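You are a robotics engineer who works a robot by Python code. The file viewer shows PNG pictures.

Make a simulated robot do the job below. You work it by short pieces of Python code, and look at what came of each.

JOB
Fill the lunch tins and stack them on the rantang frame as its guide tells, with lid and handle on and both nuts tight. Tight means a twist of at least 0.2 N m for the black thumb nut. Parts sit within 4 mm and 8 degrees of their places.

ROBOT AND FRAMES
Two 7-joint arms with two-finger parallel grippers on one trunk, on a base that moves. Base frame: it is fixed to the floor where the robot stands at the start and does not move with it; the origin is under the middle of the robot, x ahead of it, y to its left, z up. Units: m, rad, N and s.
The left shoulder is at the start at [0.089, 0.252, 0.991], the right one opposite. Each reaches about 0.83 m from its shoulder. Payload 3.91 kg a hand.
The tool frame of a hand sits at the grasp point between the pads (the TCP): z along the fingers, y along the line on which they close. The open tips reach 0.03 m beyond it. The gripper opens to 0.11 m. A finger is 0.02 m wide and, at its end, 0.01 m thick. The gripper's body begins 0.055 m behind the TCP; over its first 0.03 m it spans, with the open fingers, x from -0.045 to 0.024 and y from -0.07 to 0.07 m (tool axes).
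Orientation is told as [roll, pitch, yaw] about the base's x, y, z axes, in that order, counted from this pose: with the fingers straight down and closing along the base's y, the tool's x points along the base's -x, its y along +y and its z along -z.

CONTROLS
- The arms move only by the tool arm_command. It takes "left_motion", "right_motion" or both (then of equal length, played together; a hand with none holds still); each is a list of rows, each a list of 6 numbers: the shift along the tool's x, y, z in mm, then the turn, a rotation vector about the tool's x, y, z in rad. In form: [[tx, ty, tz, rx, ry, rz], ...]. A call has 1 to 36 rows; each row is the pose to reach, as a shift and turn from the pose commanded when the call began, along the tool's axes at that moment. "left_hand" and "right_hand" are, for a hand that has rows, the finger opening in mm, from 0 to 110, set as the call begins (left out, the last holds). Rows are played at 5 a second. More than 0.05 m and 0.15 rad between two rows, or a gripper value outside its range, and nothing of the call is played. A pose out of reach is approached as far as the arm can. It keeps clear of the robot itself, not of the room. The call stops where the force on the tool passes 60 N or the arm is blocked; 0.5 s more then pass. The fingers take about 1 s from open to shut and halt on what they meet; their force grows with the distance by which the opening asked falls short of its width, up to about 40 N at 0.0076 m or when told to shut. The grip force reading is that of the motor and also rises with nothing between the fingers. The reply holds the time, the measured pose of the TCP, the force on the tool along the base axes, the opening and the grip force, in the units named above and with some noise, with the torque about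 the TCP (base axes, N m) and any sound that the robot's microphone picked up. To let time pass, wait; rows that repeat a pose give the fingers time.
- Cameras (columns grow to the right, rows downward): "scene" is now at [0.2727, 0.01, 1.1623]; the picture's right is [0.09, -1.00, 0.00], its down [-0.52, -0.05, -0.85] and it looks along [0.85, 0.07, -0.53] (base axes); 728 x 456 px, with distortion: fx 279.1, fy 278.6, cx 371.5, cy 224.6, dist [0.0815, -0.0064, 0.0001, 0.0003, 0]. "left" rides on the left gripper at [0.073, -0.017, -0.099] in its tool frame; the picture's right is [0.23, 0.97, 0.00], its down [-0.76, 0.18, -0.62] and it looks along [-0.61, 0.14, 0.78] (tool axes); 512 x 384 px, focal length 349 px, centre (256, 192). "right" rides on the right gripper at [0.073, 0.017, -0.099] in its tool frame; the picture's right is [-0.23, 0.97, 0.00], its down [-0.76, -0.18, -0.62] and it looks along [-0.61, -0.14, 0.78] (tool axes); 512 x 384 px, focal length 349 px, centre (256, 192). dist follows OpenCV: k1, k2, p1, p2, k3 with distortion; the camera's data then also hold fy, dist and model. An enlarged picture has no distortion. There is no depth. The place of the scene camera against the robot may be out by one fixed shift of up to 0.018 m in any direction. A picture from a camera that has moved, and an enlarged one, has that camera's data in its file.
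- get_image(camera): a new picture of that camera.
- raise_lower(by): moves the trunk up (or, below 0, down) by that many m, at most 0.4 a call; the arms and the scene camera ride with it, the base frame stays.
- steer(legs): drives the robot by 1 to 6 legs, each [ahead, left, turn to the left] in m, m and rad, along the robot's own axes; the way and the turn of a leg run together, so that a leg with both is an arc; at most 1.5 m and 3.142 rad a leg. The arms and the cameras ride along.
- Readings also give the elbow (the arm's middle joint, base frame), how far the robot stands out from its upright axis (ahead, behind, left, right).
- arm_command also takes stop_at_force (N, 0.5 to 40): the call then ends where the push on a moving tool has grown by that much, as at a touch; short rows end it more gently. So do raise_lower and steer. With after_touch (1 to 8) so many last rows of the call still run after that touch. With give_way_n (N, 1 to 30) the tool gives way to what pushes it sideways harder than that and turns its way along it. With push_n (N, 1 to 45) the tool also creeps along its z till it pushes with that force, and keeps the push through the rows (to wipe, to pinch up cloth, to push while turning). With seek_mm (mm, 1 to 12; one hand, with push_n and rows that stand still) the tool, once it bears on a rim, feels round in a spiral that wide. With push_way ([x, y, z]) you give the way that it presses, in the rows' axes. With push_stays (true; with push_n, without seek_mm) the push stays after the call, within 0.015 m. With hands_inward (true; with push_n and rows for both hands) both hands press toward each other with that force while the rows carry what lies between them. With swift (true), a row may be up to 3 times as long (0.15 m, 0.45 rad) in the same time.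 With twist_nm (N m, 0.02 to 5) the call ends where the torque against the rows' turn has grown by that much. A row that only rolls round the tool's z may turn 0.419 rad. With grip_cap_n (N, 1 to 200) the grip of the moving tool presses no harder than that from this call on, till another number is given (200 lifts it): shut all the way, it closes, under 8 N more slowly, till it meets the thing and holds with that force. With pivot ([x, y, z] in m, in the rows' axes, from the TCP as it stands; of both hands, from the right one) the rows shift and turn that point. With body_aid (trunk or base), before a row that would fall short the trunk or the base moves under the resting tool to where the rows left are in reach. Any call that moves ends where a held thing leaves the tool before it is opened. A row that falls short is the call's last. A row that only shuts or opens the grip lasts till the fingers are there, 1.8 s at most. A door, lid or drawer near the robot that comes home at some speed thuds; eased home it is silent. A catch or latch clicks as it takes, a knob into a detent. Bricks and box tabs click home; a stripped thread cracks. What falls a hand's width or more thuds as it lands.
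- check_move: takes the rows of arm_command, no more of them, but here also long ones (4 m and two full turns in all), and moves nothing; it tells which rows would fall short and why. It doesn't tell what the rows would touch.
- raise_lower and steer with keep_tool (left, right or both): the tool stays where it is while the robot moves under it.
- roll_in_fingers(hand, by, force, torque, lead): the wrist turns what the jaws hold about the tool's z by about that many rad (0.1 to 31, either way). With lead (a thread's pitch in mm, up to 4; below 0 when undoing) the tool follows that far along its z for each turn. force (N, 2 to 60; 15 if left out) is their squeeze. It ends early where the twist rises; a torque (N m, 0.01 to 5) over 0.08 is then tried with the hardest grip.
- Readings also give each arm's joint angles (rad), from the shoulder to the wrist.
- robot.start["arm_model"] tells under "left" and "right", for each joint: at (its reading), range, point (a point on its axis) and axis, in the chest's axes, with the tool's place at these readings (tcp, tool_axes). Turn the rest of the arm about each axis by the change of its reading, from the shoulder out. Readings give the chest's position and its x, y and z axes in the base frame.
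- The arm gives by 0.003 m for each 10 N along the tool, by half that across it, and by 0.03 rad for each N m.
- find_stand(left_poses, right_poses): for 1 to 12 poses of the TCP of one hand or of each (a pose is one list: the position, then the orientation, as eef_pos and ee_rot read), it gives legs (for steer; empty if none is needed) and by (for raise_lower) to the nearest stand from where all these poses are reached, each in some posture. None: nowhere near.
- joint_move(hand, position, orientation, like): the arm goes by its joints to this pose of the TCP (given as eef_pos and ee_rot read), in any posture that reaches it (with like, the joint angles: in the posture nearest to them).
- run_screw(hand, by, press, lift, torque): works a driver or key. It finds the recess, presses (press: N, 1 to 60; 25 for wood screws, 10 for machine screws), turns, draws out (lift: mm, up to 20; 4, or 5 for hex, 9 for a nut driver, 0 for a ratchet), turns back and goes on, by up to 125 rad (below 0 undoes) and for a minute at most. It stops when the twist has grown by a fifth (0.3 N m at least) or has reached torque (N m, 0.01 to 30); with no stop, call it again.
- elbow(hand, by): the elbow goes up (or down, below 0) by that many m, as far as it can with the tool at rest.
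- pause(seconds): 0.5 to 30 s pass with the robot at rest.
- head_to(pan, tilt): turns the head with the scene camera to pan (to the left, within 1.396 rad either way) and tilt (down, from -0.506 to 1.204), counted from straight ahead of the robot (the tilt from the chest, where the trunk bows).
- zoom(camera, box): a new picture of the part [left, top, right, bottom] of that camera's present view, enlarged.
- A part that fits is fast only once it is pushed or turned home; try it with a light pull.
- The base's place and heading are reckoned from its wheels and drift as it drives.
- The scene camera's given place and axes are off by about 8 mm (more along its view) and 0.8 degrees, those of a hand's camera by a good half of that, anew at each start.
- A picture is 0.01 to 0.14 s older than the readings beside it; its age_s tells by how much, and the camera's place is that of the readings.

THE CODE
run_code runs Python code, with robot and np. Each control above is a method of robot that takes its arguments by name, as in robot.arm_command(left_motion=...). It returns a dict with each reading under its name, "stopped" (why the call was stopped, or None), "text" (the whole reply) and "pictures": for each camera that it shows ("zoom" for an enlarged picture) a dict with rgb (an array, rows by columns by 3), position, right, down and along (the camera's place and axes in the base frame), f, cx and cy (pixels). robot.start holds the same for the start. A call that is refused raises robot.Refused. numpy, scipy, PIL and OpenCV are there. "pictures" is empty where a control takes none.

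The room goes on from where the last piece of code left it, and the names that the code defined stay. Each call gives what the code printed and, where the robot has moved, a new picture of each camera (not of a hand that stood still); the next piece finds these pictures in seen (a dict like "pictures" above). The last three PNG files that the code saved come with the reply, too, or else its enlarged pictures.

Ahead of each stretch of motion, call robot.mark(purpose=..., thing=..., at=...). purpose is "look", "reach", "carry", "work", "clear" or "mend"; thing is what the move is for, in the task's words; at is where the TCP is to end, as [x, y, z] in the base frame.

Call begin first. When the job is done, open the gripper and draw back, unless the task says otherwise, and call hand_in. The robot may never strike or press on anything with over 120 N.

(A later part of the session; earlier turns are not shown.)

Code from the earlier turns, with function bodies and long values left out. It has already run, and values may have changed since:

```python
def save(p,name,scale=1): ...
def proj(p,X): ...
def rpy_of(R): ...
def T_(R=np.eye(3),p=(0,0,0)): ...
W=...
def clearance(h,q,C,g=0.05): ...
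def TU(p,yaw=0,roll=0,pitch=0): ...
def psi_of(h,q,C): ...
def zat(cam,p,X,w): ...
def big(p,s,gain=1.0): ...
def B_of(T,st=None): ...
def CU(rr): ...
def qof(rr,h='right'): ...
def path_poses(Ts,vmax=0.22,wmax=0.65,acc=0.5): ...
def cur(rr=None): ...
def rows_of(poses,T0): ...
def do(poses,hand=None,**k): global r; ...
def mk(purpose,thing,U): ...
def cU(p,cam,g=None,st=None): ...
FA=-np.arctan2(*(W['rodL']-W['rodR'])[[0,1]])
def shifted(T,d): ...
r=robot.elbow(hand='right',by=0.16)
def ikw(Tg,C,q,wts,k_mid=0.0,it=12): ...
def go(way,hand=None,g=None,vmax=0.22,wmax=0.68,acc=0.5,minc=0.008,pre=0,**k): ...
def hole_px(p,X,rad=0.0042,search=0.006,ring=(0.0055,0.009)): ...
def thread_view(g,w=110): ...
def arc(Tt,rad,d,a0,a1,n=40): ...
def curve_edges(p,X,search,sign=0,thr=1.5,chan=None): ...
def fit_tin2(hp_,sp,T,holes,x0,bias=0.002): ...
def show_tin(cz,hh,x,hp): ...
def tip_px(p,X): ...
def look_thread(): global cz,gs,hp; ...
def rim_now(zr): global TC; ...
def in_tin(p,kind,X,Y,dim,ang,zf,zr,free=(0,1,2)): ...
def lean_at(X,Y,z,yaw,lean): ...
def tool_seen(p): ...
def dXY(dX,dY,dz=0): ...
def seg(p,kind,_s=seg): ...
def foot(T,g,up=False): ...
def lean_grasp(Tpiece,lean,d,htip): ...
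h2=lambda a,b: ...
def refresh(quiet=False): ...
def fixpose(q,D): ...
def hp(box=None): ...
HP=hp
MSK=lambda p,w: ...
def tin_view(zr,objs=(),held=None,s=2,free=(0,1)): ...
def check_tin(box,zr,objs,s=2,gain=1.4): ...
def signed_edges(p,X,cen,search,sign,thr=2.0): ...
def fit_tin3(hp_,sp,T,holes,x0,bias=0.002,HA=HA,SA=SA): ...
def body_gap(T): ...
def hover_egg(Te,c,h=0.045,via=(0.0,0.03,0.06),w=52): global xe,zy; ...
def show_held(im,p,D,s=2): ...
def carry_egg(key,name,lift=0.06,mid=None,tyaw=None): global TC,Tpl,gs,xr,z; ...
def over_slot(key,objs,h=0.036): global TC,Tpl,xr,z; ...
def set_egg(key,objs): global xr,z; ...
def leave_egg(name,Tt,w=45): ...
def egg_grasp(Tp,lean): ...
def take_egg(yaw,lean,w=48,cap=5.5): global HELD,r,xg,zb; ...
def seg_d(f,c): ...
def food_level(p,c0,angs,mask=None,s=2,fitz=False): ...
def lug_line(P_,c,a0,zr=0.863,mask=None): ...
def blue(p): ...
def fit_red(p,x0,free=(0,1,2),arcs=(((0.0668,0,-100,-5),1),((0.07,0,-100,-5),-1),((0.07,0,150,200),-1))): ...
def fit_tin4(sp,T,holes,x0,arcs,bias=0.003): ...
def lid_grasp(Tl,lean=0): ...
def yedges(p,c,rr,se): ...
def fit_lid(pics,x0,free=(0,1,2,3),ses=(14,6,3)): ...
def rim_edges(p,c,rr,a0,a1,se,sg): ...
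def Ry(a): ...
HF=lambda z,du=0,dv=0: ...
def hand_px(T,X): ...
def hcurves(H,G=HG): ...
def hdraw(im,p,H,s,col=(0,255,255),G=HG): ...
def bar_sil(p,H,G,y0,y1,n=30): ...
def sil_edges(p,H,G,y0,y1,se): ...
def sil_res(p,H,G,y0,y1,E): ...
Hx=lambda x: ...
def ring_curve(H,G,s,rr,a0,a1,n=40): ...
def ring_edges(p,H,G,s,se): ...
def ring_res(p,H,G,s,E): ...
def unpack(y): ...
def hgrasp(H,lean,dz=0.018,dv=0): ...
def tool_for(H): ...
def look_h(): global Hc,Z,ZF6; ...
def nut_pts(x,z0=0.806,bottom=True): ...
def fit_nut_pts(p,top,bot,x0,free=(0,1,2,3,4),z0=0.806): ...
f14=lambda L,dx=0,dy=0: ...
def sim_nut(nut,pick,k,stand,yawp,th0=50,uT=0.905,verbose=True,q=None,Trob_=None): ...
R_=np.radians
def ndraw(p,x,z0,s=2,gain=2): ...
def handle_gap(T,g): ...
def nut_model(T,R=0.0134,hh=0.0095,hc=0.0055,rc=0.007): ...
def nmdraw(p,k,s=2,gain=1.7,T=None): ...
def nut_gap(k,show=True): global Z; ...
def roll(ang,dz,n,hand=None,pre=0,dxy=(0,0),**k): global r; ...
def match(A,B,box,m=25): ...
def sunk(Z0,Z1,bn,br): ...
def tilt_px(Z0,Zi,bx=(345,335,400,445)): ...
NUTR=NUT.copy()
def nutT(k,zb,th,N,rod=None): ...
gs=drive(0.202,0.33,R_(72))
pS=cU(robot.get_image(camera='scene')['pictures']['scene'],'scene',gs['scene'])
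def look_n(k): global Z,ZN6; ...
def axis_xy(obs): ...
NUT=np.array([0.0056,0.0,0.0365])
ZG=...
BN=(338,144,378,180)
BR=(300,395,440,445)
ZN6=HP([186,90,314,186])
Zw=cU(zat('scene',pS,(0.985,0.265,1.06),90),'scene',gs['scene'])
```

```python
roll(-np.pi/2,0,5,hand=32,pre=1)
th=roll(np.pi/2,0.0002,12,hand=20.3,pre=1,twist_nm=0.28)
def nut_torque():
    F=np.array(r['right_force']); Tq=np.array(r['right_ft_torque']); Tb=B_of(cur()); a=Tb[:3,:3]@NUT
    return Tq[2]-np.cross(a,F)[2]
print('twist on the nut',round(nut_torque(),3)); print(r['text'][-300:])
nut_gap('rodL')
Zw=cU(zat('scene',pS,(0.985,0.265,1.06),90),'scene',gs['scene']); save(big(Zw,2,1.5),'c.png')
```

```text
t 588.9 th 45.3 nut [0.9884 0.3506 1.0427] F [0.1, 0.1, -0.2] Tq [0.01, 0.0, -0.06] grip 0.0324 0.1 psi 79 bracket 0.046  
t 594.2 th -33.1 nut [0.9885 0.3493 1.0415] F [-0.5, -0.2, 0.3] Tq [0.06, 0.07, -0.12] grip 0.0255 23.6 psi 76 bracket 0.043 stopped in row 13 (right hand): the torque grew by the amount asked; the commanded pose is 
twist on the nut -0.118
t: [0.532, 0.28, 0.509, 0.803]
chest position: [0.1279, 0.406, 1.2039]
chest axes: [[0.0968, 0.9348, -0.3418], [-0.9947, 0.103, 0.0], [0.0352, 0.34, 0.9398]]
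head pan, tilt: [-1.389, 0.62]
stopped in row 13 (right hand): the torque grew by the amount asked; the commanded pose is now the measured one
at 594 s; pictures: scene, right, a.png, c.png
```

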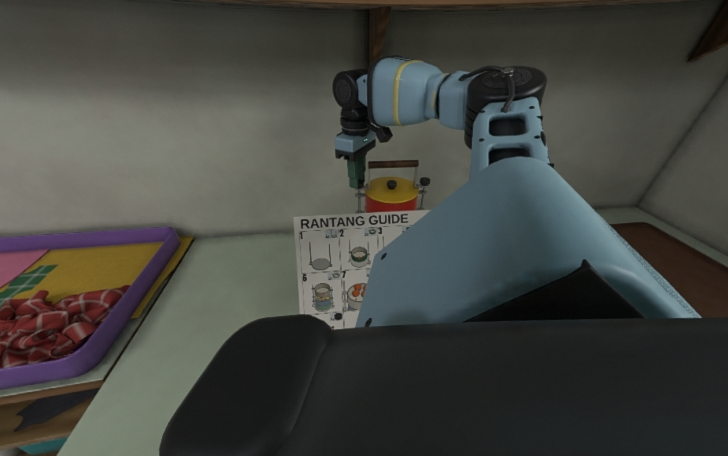

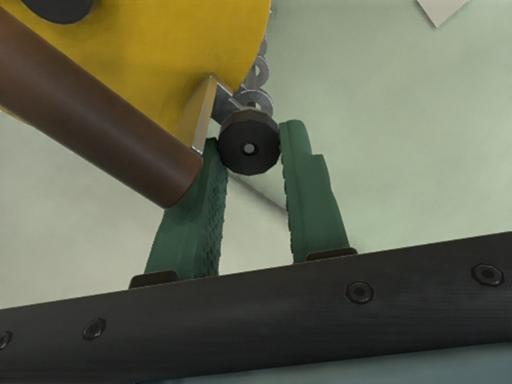

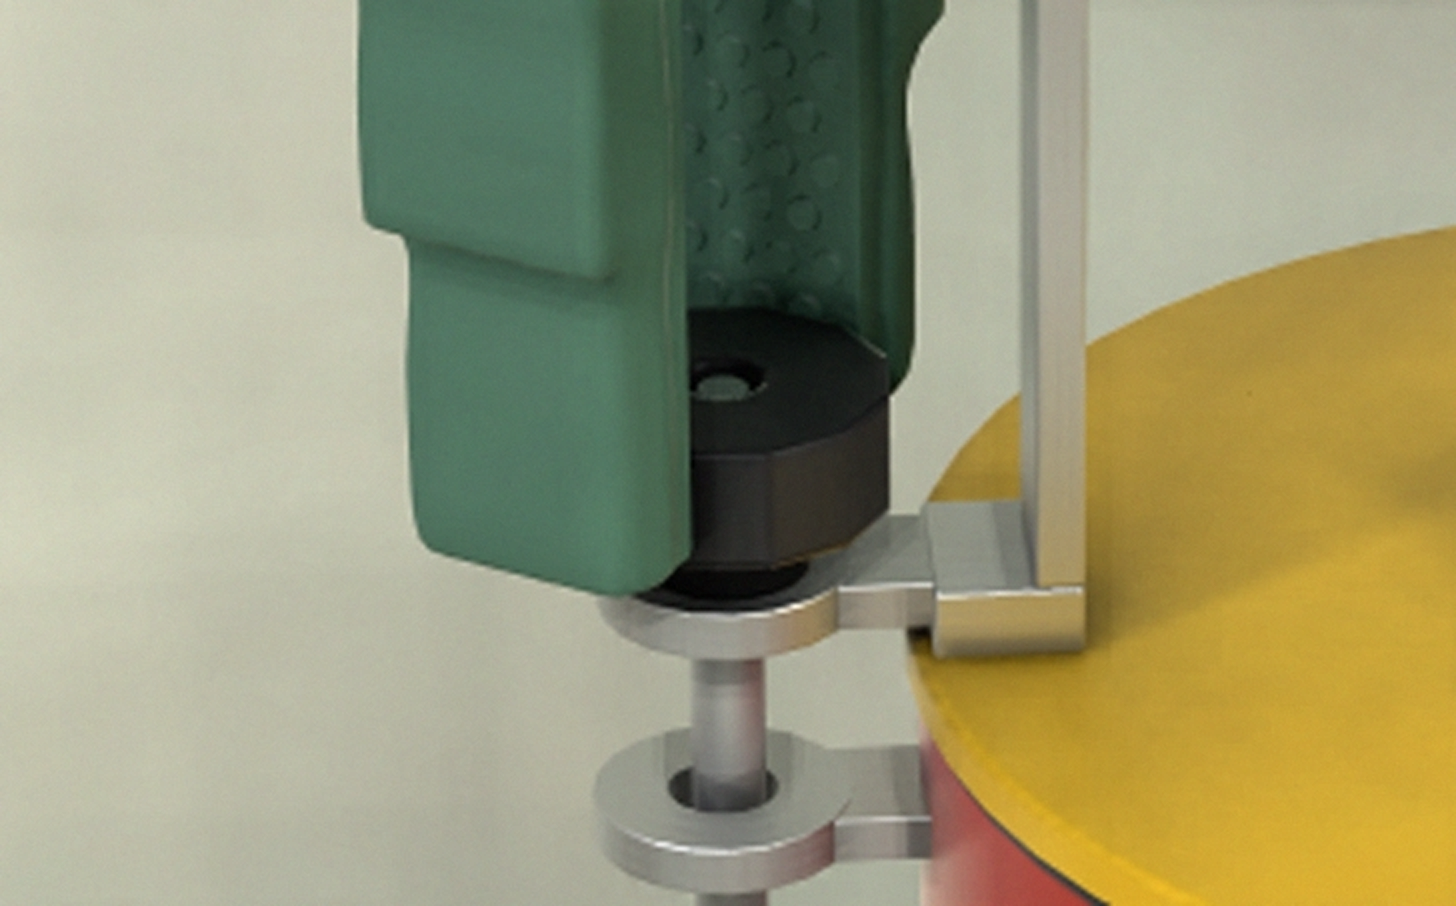

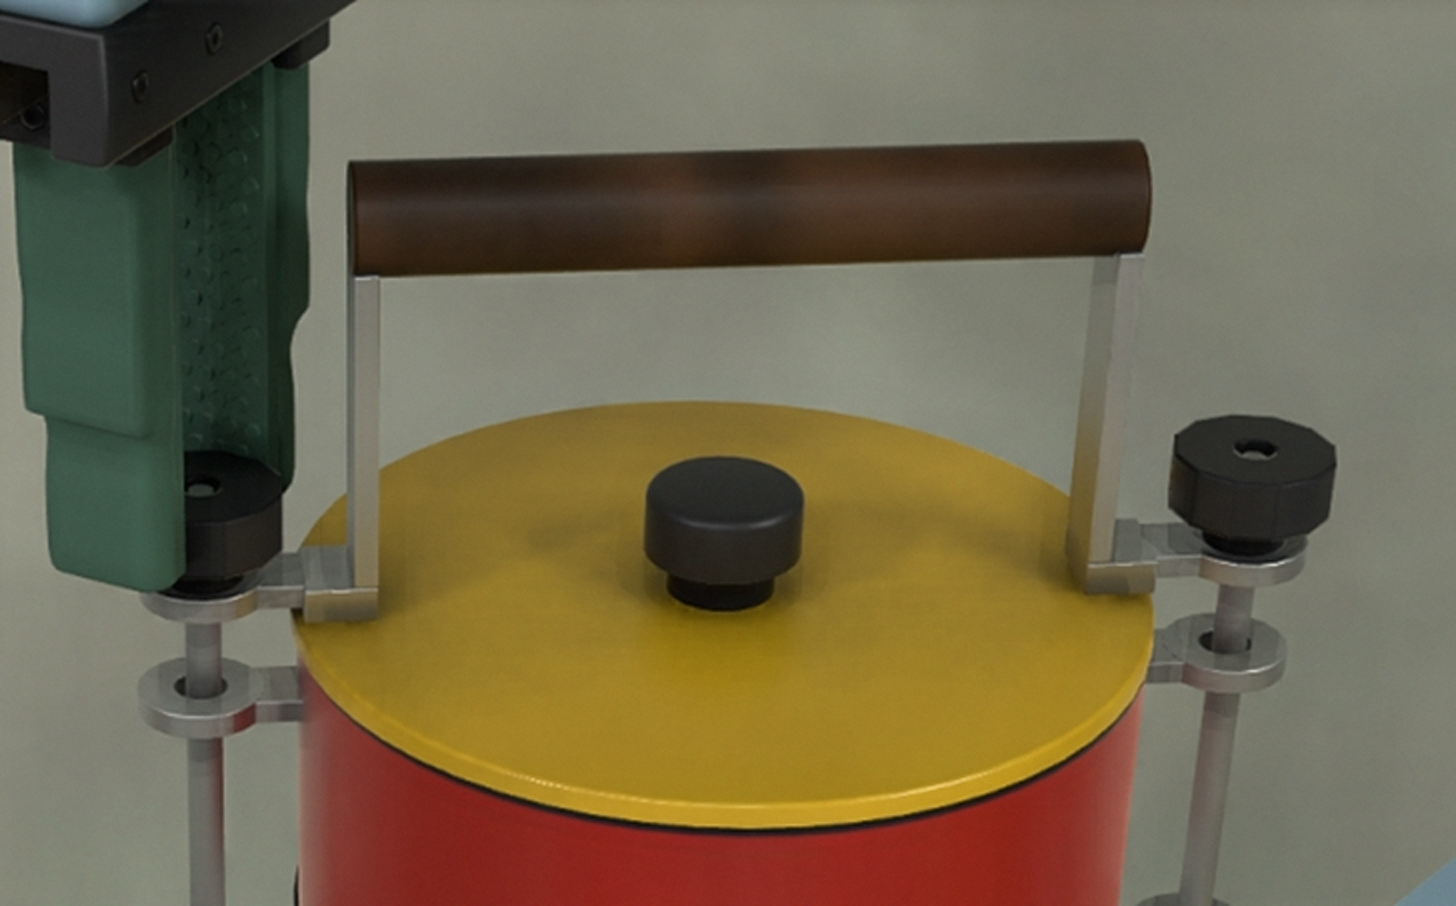

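```python
def turn_hold(ang,n,hold=3,**k):
    global r
    rows=[[0,0,0,0,0,float(ang*(i+1)/n)] for i in range(n)]; rows+=[rows[-1]]*hold
    r=robot.arm_command(right_motion=rows,pivot=[float(NUT[0]),float(NUT[1]),0.0],**k); T=cur()
    print('t %.1f th %.1f'%(r['time'],np.degrees(rpy_of(T[:3,:3])[2]-np.pi/2-FA)),r['right_force'],r['right_ft_torque'],r['right_grip_width'],r['right_finger_force'],'twist on nut %.3f'%nut_torque(),r['stopped'])
turn_hold(R_(15),4,twist_nm=0.55)
print(r['text'][:900])
nut_gap('rodL')
```

```text
t 596.4 th -47.7 [-0.9, -0.3, 0.1] [-0.04, -0.05, 0.2] 0.0255 23.5 twist on nut 0.203 None
time: 596.4
left_eef_pos: [-0.0414, 0.8818, 1.2445]
left_ee_rot: [0.0, -0.003, 1.467]
left_force: [-0.6, -0.4, -0.2]
left_mean force: [0.02, 0.01, -0.01]
left_ft_torque: [0.0, -0.01, -0.03]
left_grip_width: 0.11
left_finger_force: 0.1
left_joint angles: [2.267, 0.665, -1.347, 1.562, -1.279, 1.998, -2.149]
left_elbow: [-0.273, 0.7276, 1.3002]
right_eef_pos: [0.8927, 0.5674, 1.0792]
right_ee_rot: [-0.001, 0.004, 0.92]
right_force: [-0.9, -0.3, 0.1]
right_mean force: [0.15, -0.18, 0.02]
right_ft_torque: [-0.04, -0.05, 0.2]
right_grip_width: 0.0255
right_finger_force: 23.5
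right_joint angles: [1.007, 1.897, -0.812, 1.312, 1.852, -1.522, 0.059]
right_elbow: [0.6987, 0.3289, 1.2763]
right joints allow a turn about the tool's z of: [3.316, -2.967]
trunk travel left (down, up): [-0.454, 0.06]
robot x, y, heading: [0.1266, 0.3827, 1.47]
stands out: [0.532, 0.28, 0.509, 0.804]
chest position: [0.1
at 596 s; pictures: scene, right, a.png
```

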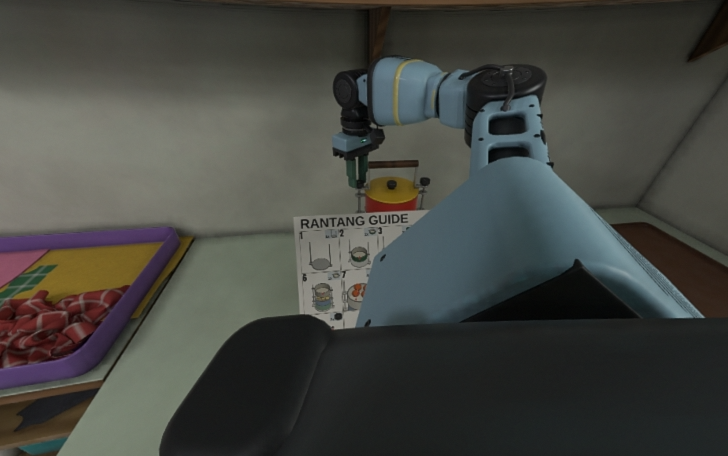

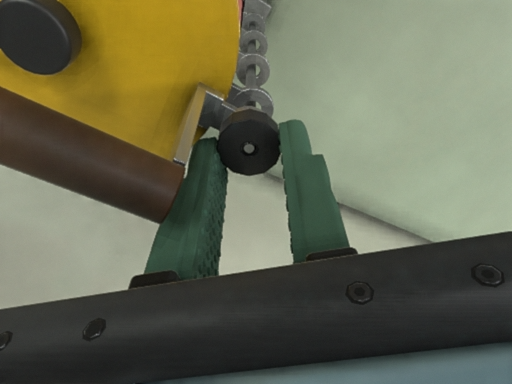

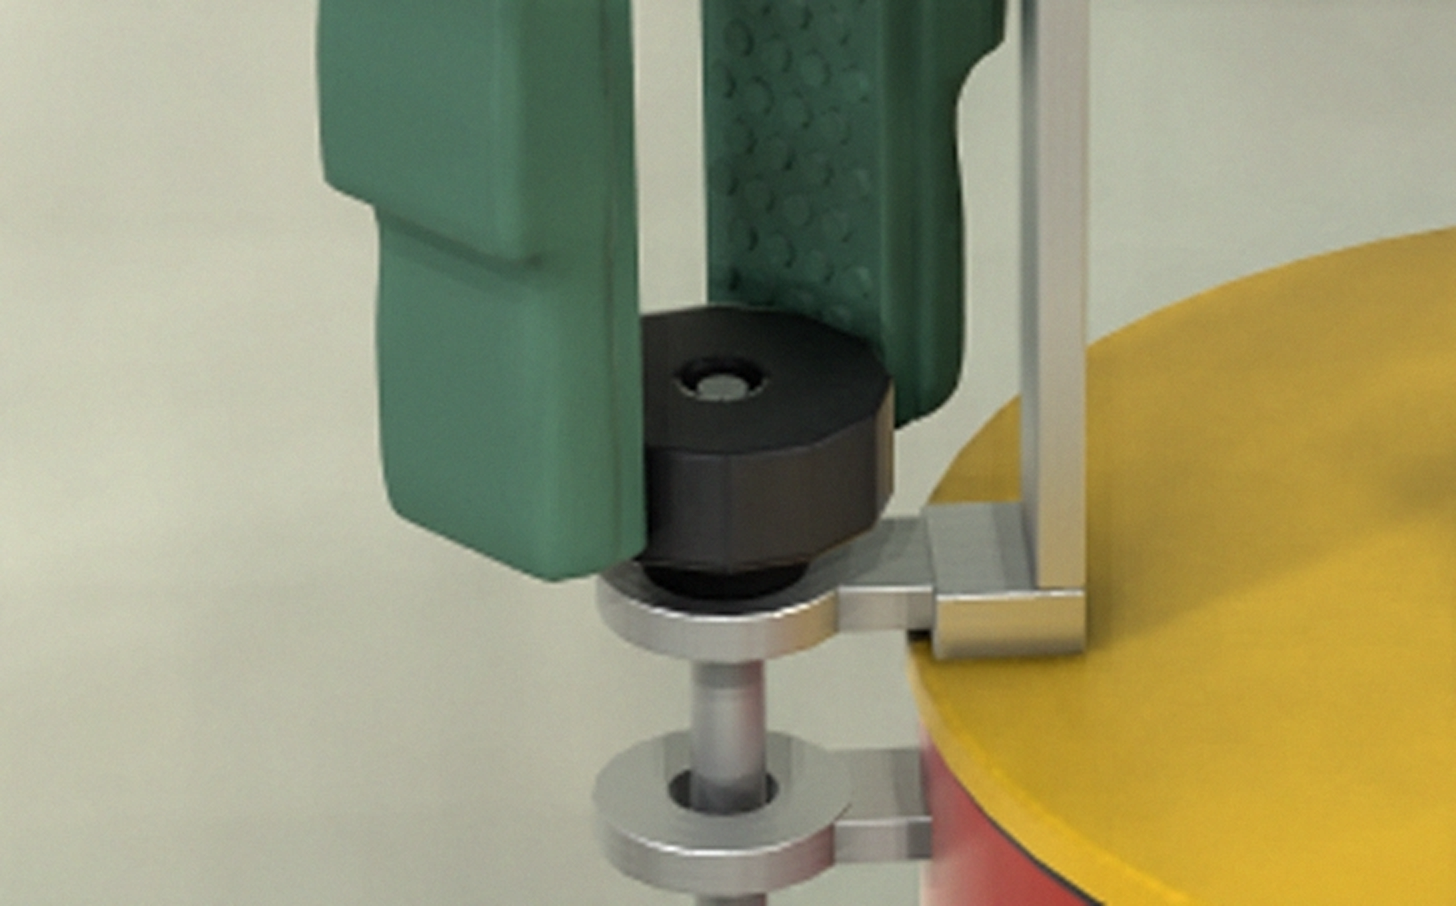

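```python
g_=robot.get_image(camera='right'); print([k for k in g_ if k!='pictures']); print(g_['text'][:600])
```

```text
['stopped', 'text', 'taken']
taken
at 596 s; pictures: none, as the robot has not moved
```

```python
roll(-np.pi/2,0,5,hand=32,pre=1)
ZN6=HP([186,90,314,186]); save(nmdraw(ZN6,'rodL',2,1.5),'b.png')
th=roll(np.pi/2,0.0002,12,hand=19.5,pre=1,twist_nm=0.38)
print('twist on the nut',round(nut_torque(),3))
nut_gap('rodL')
Zw=cU(zat('scene',pS,(0.985,0.265,1.06),90),'scene',gs['scene']); save(big(Zw,2,1.5),'c.png')
```

```text
t 598.3 th 42.5 nut [0.9878 0.35   1.0429] F [0.1, -0.1, -0.3] Tq [-0.02, 0.01, 0.04] grip 0.0325 0.0 psi 79 bracket 0.047  
t 599.8 th 33.0 nut [0.9879 0.35   1.0425] F [1.6, 0.5, 1.2] Tq [0.0, -0.06, -0.11] grip 0.0255 28.7 psi 78 bracket 0.046 stopped in row 4 (right hand): the torque grew by the amount asked; the commanded pose is  
twist on the nut -0.119
at 600 s; pictures: scene, right, b.png, a.png, c.png
```

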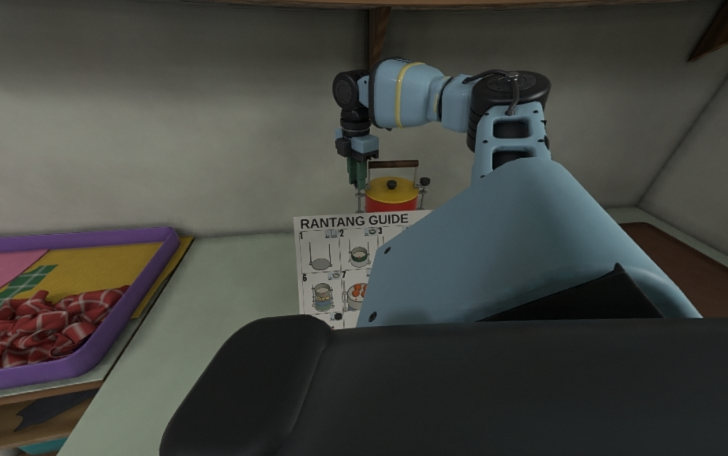

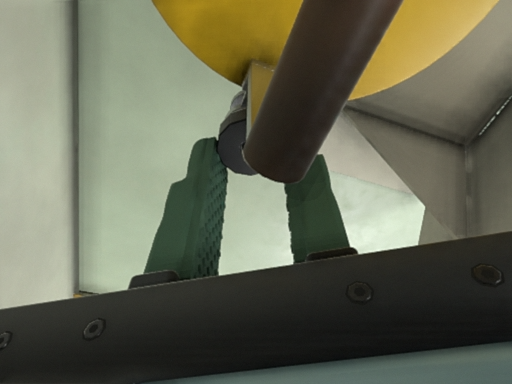

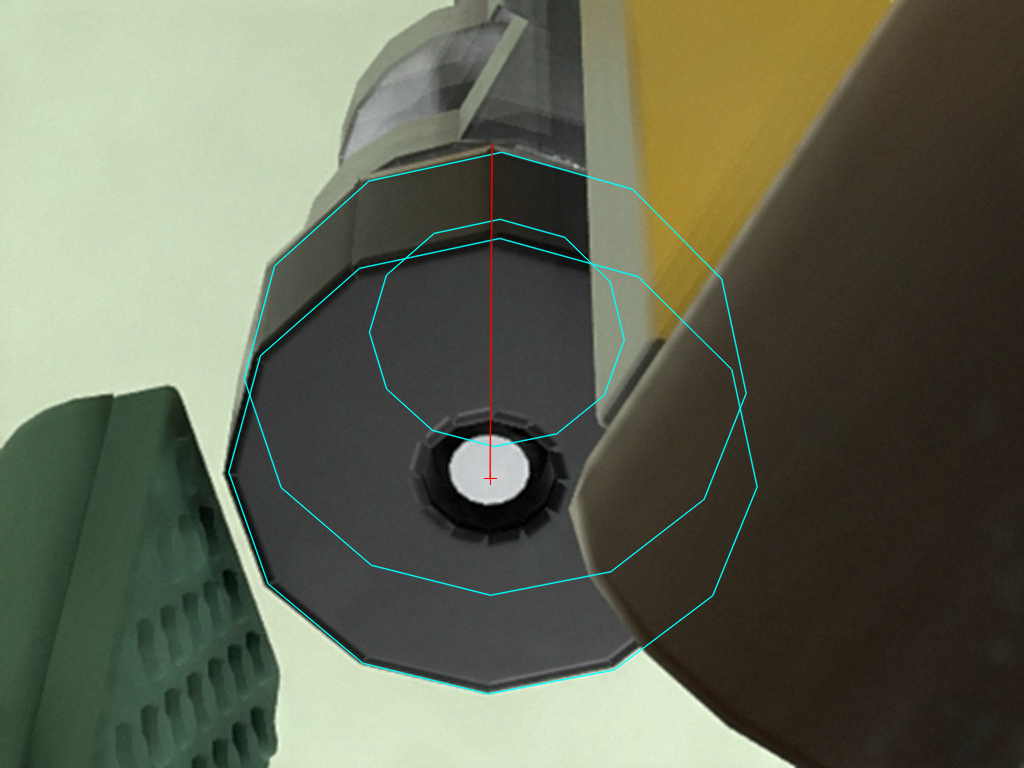

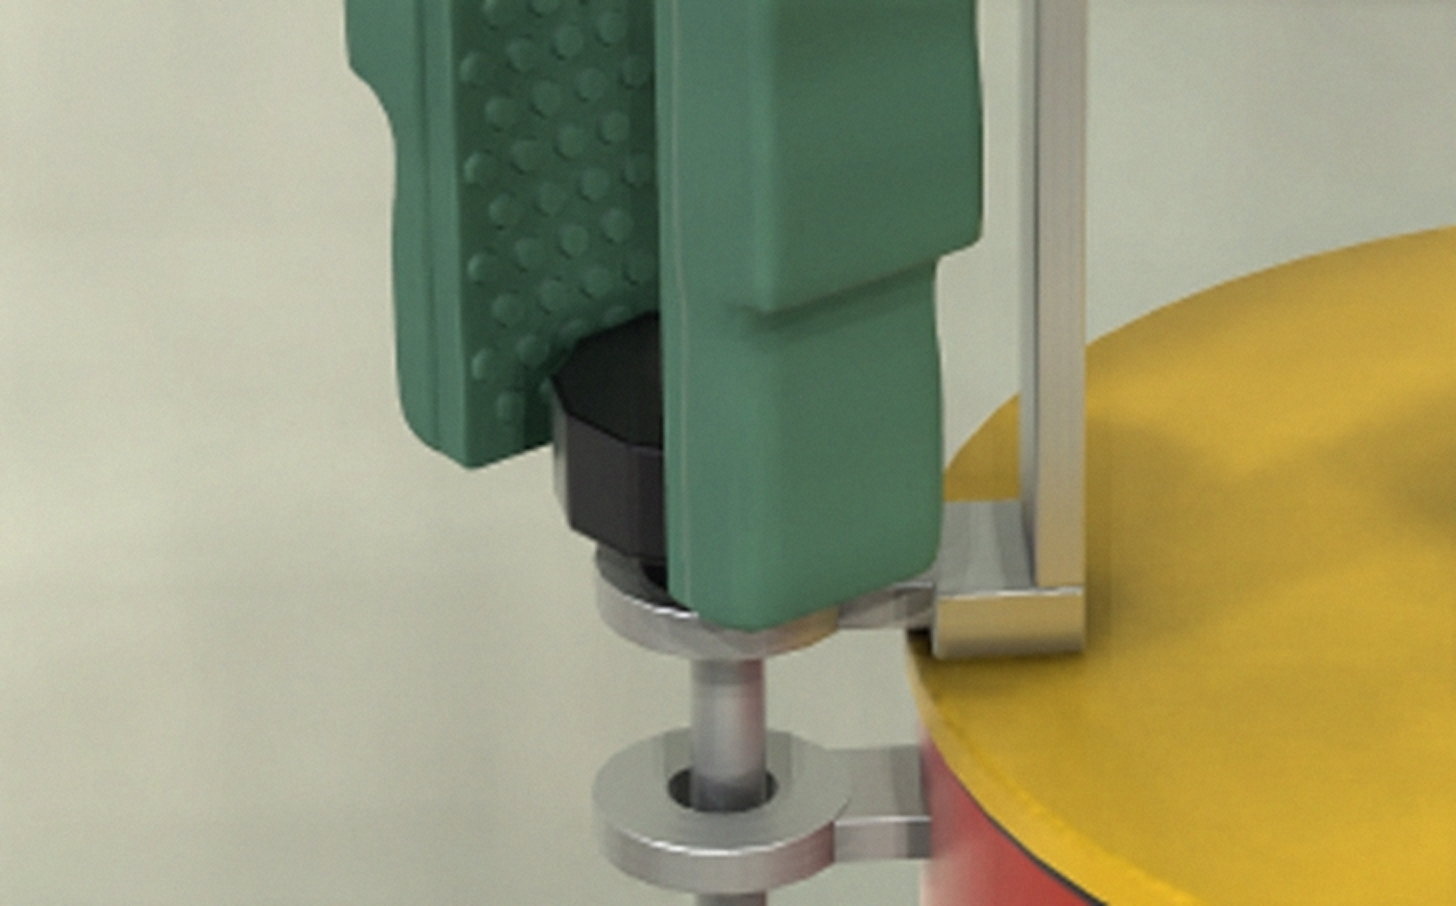

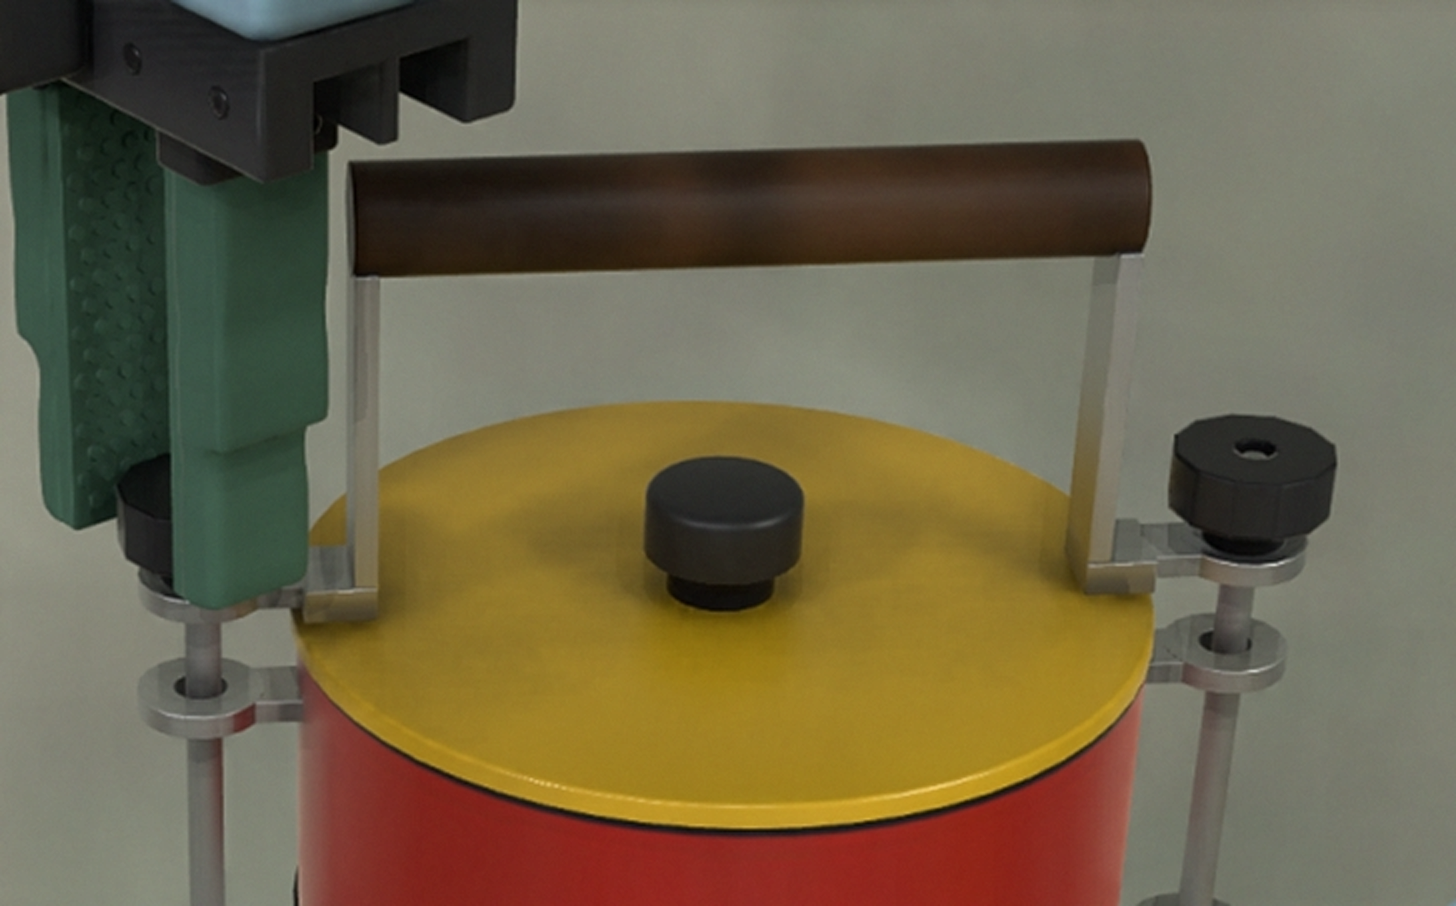

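```python
print([k for k in r if k not in('text','pictures')]); print(r['text'][-250:])
turn_hold(R_(8),4,hold=0,twist_nm=0.62)
print(r['text'][-250:]); nut_gap('rodL')
```

```text
['stopped', 'time', 'left_eef_pos', 'left_ee_rot', 'left_force', 'left_ft_torque', 'left_grip_width', 'left_finger_force', 'left_joint angles', 'left_elbow', 'right_eef_pos', 'right_ee_rot', 'right_force', 'right_ft_torque', 'right_grip_width', 'right_finger_force', 'right_joint angles', 'right_elbow', "right joints allow a turn about the tool's z of", 'trunk travel left (down, up)', 'robot x, y, heading', 'stands out', 'chest position', 'chest axes', 'head pan, tilt', 'stopped in row 4 (right hand)']
0.4068, 1.2045]
chest axes: [[0.0969, 0.9347, -0.3419], [-0.9947, 0.1031, 0.0002], [0.0354, 0.3401, 0.9397]]
head pan, tilt: [-1.389, 0.62]
stopped in row 4 (right hand): the torque grew by the amount asked; the commanded pose is now the measured one
t 601.1 th 26.2 [0.3, 0.0, -0.3] [0.02, 0.02, 0.36] 0.0257 29.2 twist on nut 0.359 None
 0.06]
robot x, y, heading: [0.1266, 0.3827, 1.47]
stands out: [0.532, 0.28, 0.509, 0.794]
chest position: [0.1293, 0.4068, 1.2045]
chest axes: [[0.0969, 0.9348, -0.3418], [-0.9947, 0.1031, 0.0], [0.0352, 0.34, 0.9398]]
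head pan, tilt: [-1.389, 0.62]
at 601 s; pictures: scene, right, a.png
```

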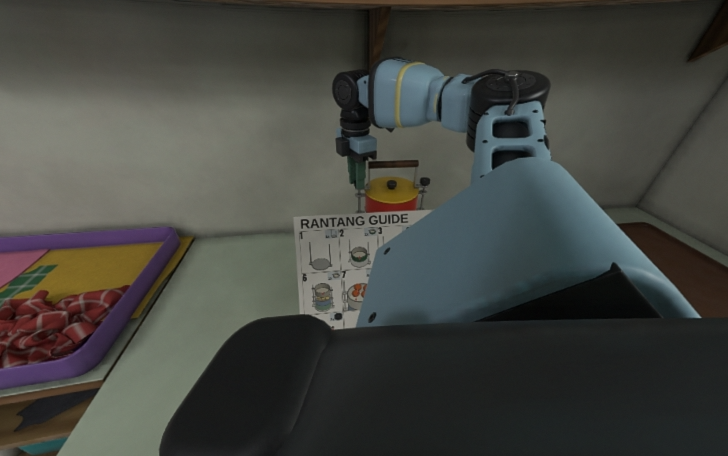

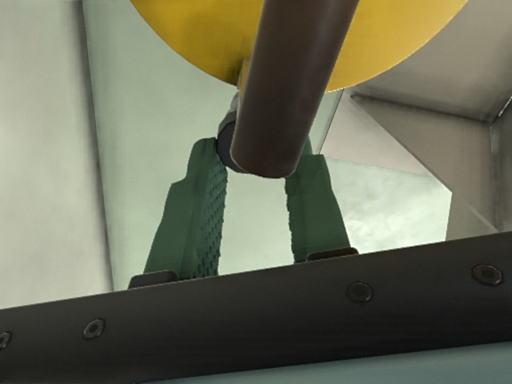

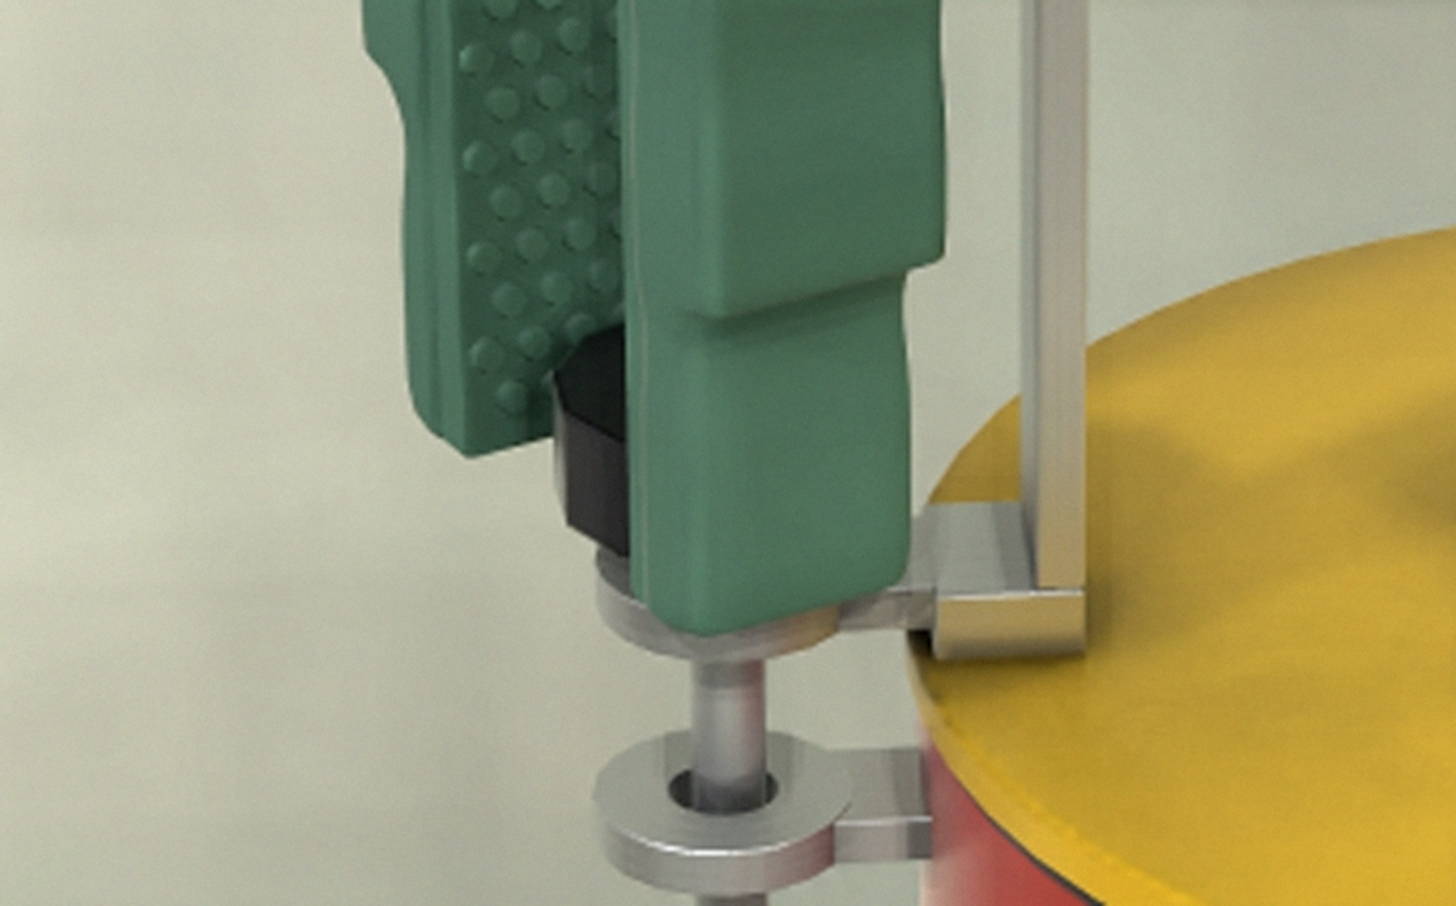

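```python
T0=cur(); NUT=NUTR.copy()
Tg=nutT('rodR',1.0425,45,NUT); Th=shifted(Tg,[0,0,0.016])
way=[shifted(T0,[-0.001,0.001,0.010]),shifted(T0,[-0.012,0.002,0.017]),TU((0.935,0.345,1.098),R_(116)),TU((0.915,0.29,1.099),R_(119)),TU((0.915,0.20,1.099),R_(124)),TU((0.94,0.152,1.097),R_(129)),shifted(Th,[-0.010,-0.018,0.001]),Th]
ps=path_poses([T0]+way,vmax=0.18); print(len(ps),[round(handle_gap(P,0.038)*1000,1) for P in ps]); print([round(P[2,3],3) for P in ps])
fine=path_poses([T0]+way,vmax=0.03,wmax=0.1); print(min(handle_gap(P,0.038) for P in fine))
def nut_gap3(T,g,k):
    Ti=np.linalg.inv(T); a=np.linspace(0,2*np.pi,36); P=np.vstack([np.c_[W[k][0]+rr*np.cos(a),W[k][1]+rr*np.sin(a),0*a+1.058,0*a+1] for rr in(0.0135,0.007,0)])@Ti.T
    return min(np.linalg.norm(np.maximum(0,np.maximum(np.array([-0.0103,lo,-0.05])-P[:,:3],P[:,:3]-np.array([0.0103,hi,0.03]))),axis=1).min() for lo,hi in((g/2,g/2+0.0185),(-g/2-0.0185,-g/2)))
print(min(nut_gap3(P,0.038,'rodL') for P in fine),min(nut_gap3(P,0.038,'rodR') for P in fine))
q=qof(r); C=CU(r); out=[]
for P in ps+[nutT('rodR',1.0425,th,NUT) for th in (45,30,15,0,-15,-30,-45)]:
    q,ok=ikw(P,C,q,[1]*7,0.4); cl={a:b for a,b in clearance('right',q,C,0.038).items() if not a.startswith('rod')}; kk=min(cl,key=lambda a:cl[a][0]); out.append((kk,cl[kk][0],round(np.degrees(psi_of('right',q,C))),ok))
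print(out)
```

```text
11 [np.float64(14.2), np.float64(27.4), np.float64(21.2), np.float64(23.6), np.float64(24.3), np.float64(23.8), np.float64(23.1), np.float64(24.5), np.float64(16.0), np.float64(10.7), np.float64(6.1)]
[np.float64(1.088), np.float64(1.097), np.float64(1.098), np.float64(1.099), np.float64(1.099), np.float64(1.099), np.float64(1.099), np.float64(1.098), np.float64(1.096), np.float64(1.095), np.float64(1.094)]
0.00606576889492697
0.005104393628882363 0.006808958979193251
[('bracket', 0.04, 78, True), ('shelf', 0.035, 76, True), ('shelf', 0.032, 72, True), ('shelf', 0.035, 70, True), ('shelf', 0.038, 70, True), ('shelf', 0.042, 70, True), ('shelf', 0.046, 71, True), ('shelf', 0.045, 72, True), ('shelf', 0.038, 73, True), ('shelf', 0.037, 74, True), ('shelf', 0.037, 73, True), ('shelf', 0.049, 72, True), ('shelf', 0.047, 70, True), ('shelf', 0.045, 69, True), ('shelf', 0.043, 67, True), ('shelf', 0.042, 65, True), ('shelf', 0.04, 64, True), ('shelf', 0.038, 62, True)]
at 601 s; pictures: none, as the robot has not moved
```

```python
mk('reach','black thumb nut',Tg)
T1=shifted(T0,[0,0.0005,0.014])
ps=[T0,shifted(T0,[0,0,0.007]),T1]+path_poses([T1]+[shifted(T0,[-0.012,0.002,0.018])]+way[2:],vmax=0.16,acc=0.35)
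print(len(ps),robot.check_move(right_motion=rows_of(ps,T0))['text'][:60])
do(ps,hand=38)
PN7=HP(); c=proj(PN7,W['rodR']); ZN7=HP([*(c-[64,56]),*(c+[64,40])]); xr=np.array([*W['rodR'][:2],FA+R_(45+15),0.01337,0.0095]); save(ndraw(ZN7,xr,1.0485,2,1.5),'b.png')
Z=cU(zat('scene',pS,W['rodR'],36),'scene',gs['scene']); save(nmdraw(Z,'rodR'),'a.png')
```

```text
16 every row is in reach
t 604.9 stopped None | tcp [0.9216, 0.3896, 1.0954] [0.005, -0.002, 2.516] F [-0.6, 0.4, -0.2] Tq [-0.03, -0.05, 0.0] grip 0.0379 0.0 q [1.37, 2.171, -1.25, 1.283, 1.901, -1.525, -1.895] base [0.1266, 0.3827, 1.47]
   > right joints allow a turn about the tool's z of: [5.236, -1.047]
  U tcp [0.9842 0.1734 1.0954] rpy [ 0.005 -0.002  2.309] psi 73 clear ('rodR', 0.015, 'hand')
at 605 s; pictures: scene, right, b.png, a.png
```

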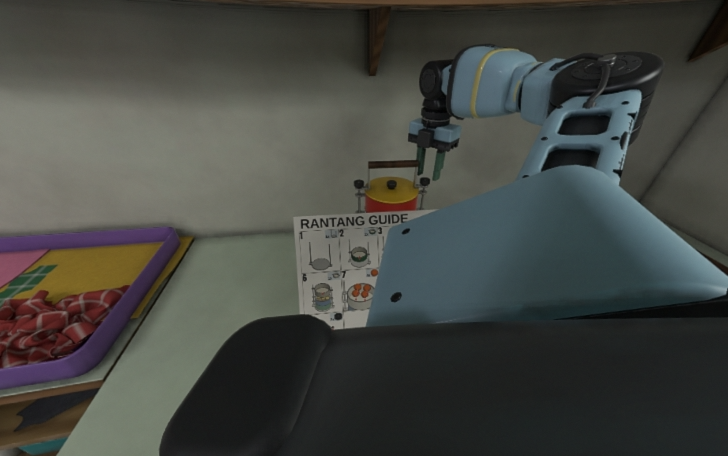

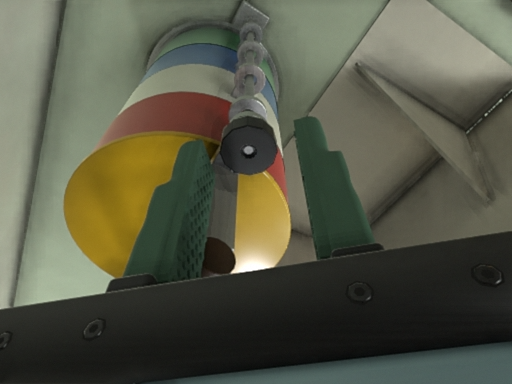

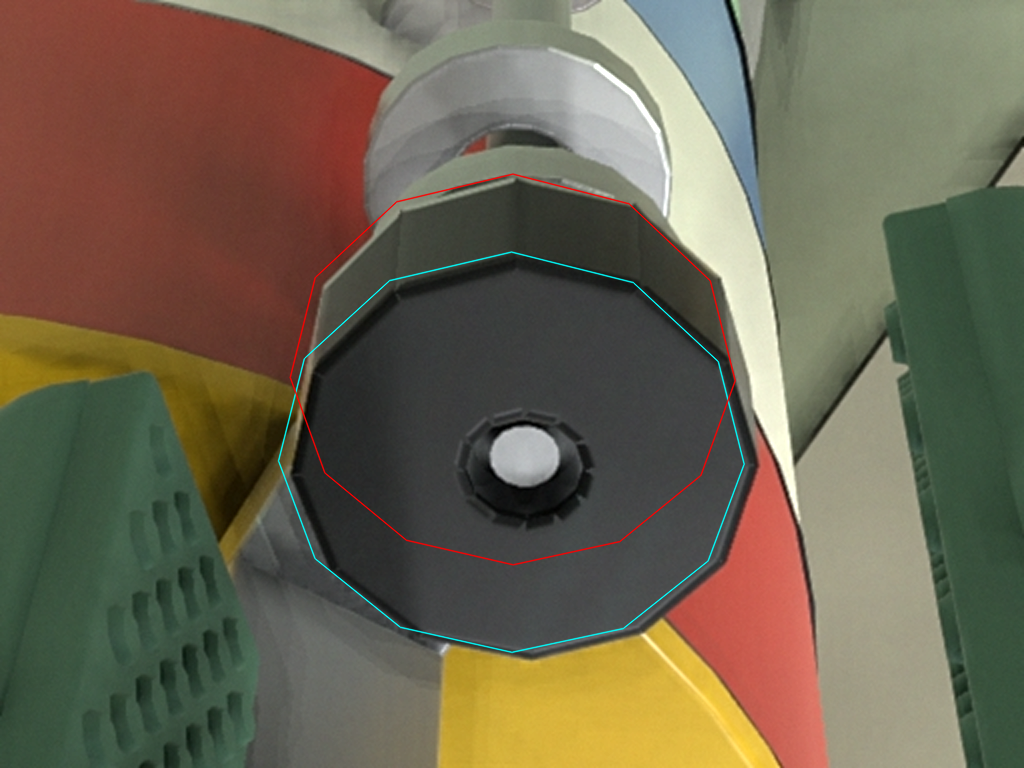

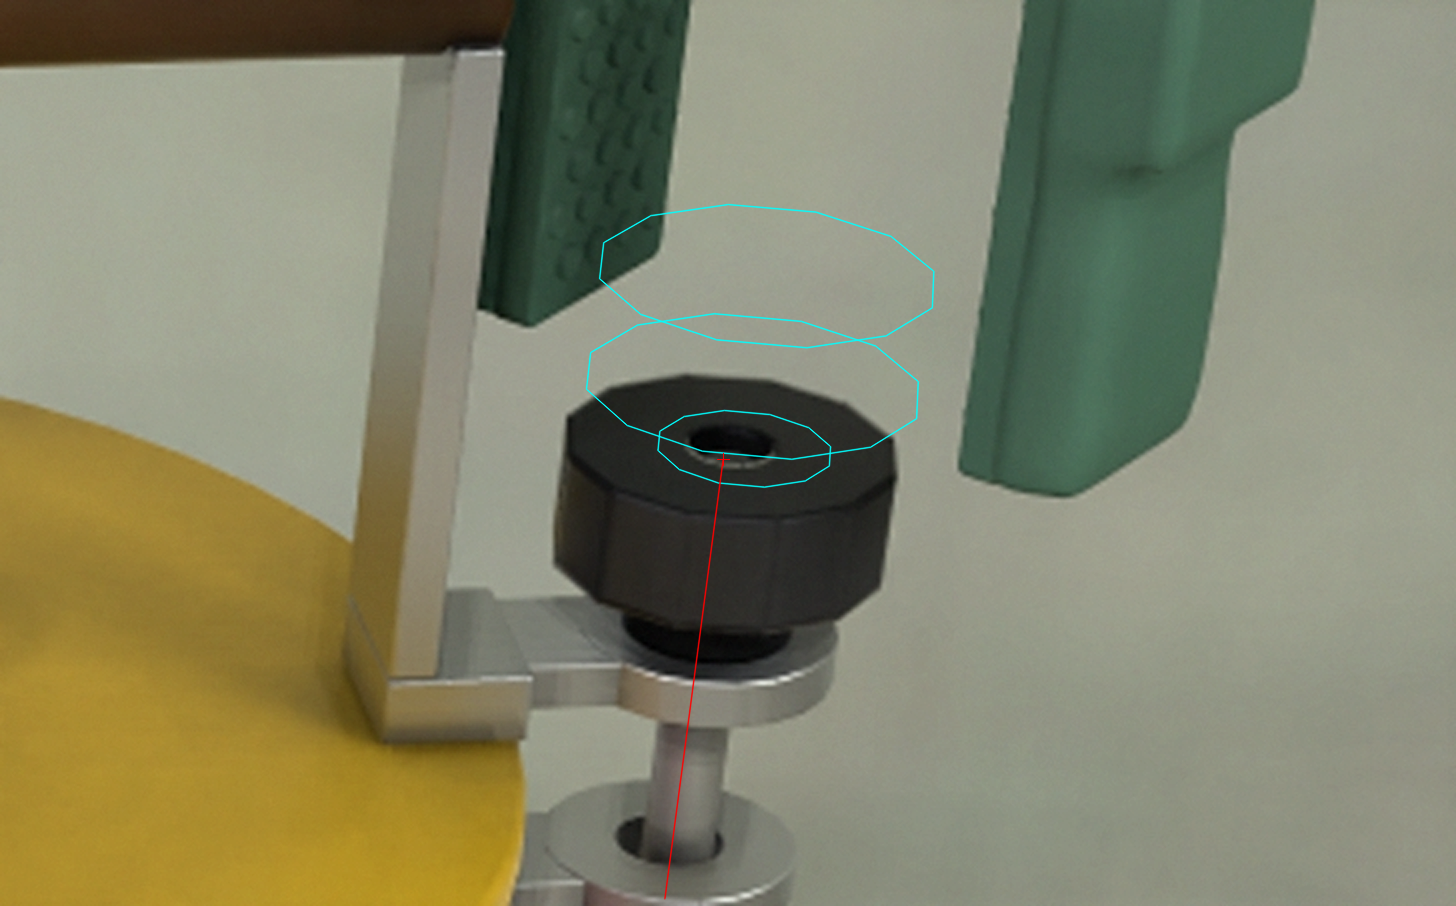

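```python
top=[h2(*t) for t in [(514,256),(638,280),(727,355),(759,463),(728,563),(642,635),(531,659),(414,640),(323,572),(291,474),(310,371),(394,288)]]
bot=[h2(*t) for t in [(516,177),(637,202),(400,210),(720,277),(322,287)]]
xr=fit_nut_pts(ZN7,top,bot,xr,z0=1.0485); z0=1.0485+(1-0.01337/xr[3])*(ZN7['position'][2]-1.058); print(z0)
z0=(z0+1.0485)/2; xr=fit_nut_pts(ZN7,top,bot,xr,z0=z0)
yawN=R_(np.degrees(xr[2])%30+105); yawN+=R_(30)*np.round((R_(133.5)-yawN)/R_(30)); print(np.degrees(yawN))
Tg=TU((xr[0],xr[1],z0+0.0095+0.0205),yawN,0.002,-0.001)@T_(p=(0.0062,-0.0007,0)); print(Tg[:3,3],handle_gap(Tg,0.033))
go([shifted(Tg,[0,0,0.012]),Tg],hand=34,vmax=0.05,minc=-0.02)
ZN6=HP([192,105,320,201]); save(nmdraw(ZN6,'rodR',2,1.5),'b.png'); ZG=[nut_gap('rodR')]
```

```text
[ 0.9826  0.1784 -1.037   0.0136  0.0096] angle deg 0.5817805598801087 rms px 0.91
1.0505955205139206
[ 0.9829  0.1779 -1.037   0.0135  0.0095] angle deg 0.5817805422850029 rms px 0.91
135.581780542285
[0.9878 0.174  1.0795] 0.005163368263172279
 plan 3 rows, worst ('rodR', 0.01, 'hand') psi 72 
t 606.0 stopped None | tcp [0.9249, 0.3924, 1.0781] [-0.001, 0.001, 2.571] F [-0.1, 0.6, 0.3] Tq [-0.01, 0.0, 0.03] grip 0.0338 0.1 q [1.391, 2.155, -1.29, 1.285, 1.888, -1.491, -1.948] base [0.1266, 0.3827, 1.47]
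   > right joints allow a turn about the tool's z of: [5.411, -1.047]
  U tcp [0.988  0.1755 1.0781] rpy [-0.001  0.001  2.364] psi 73 clear ('rodR', 0.008, 'hand')
at 606 s; pictures: scene, right, b.png, a.png
```

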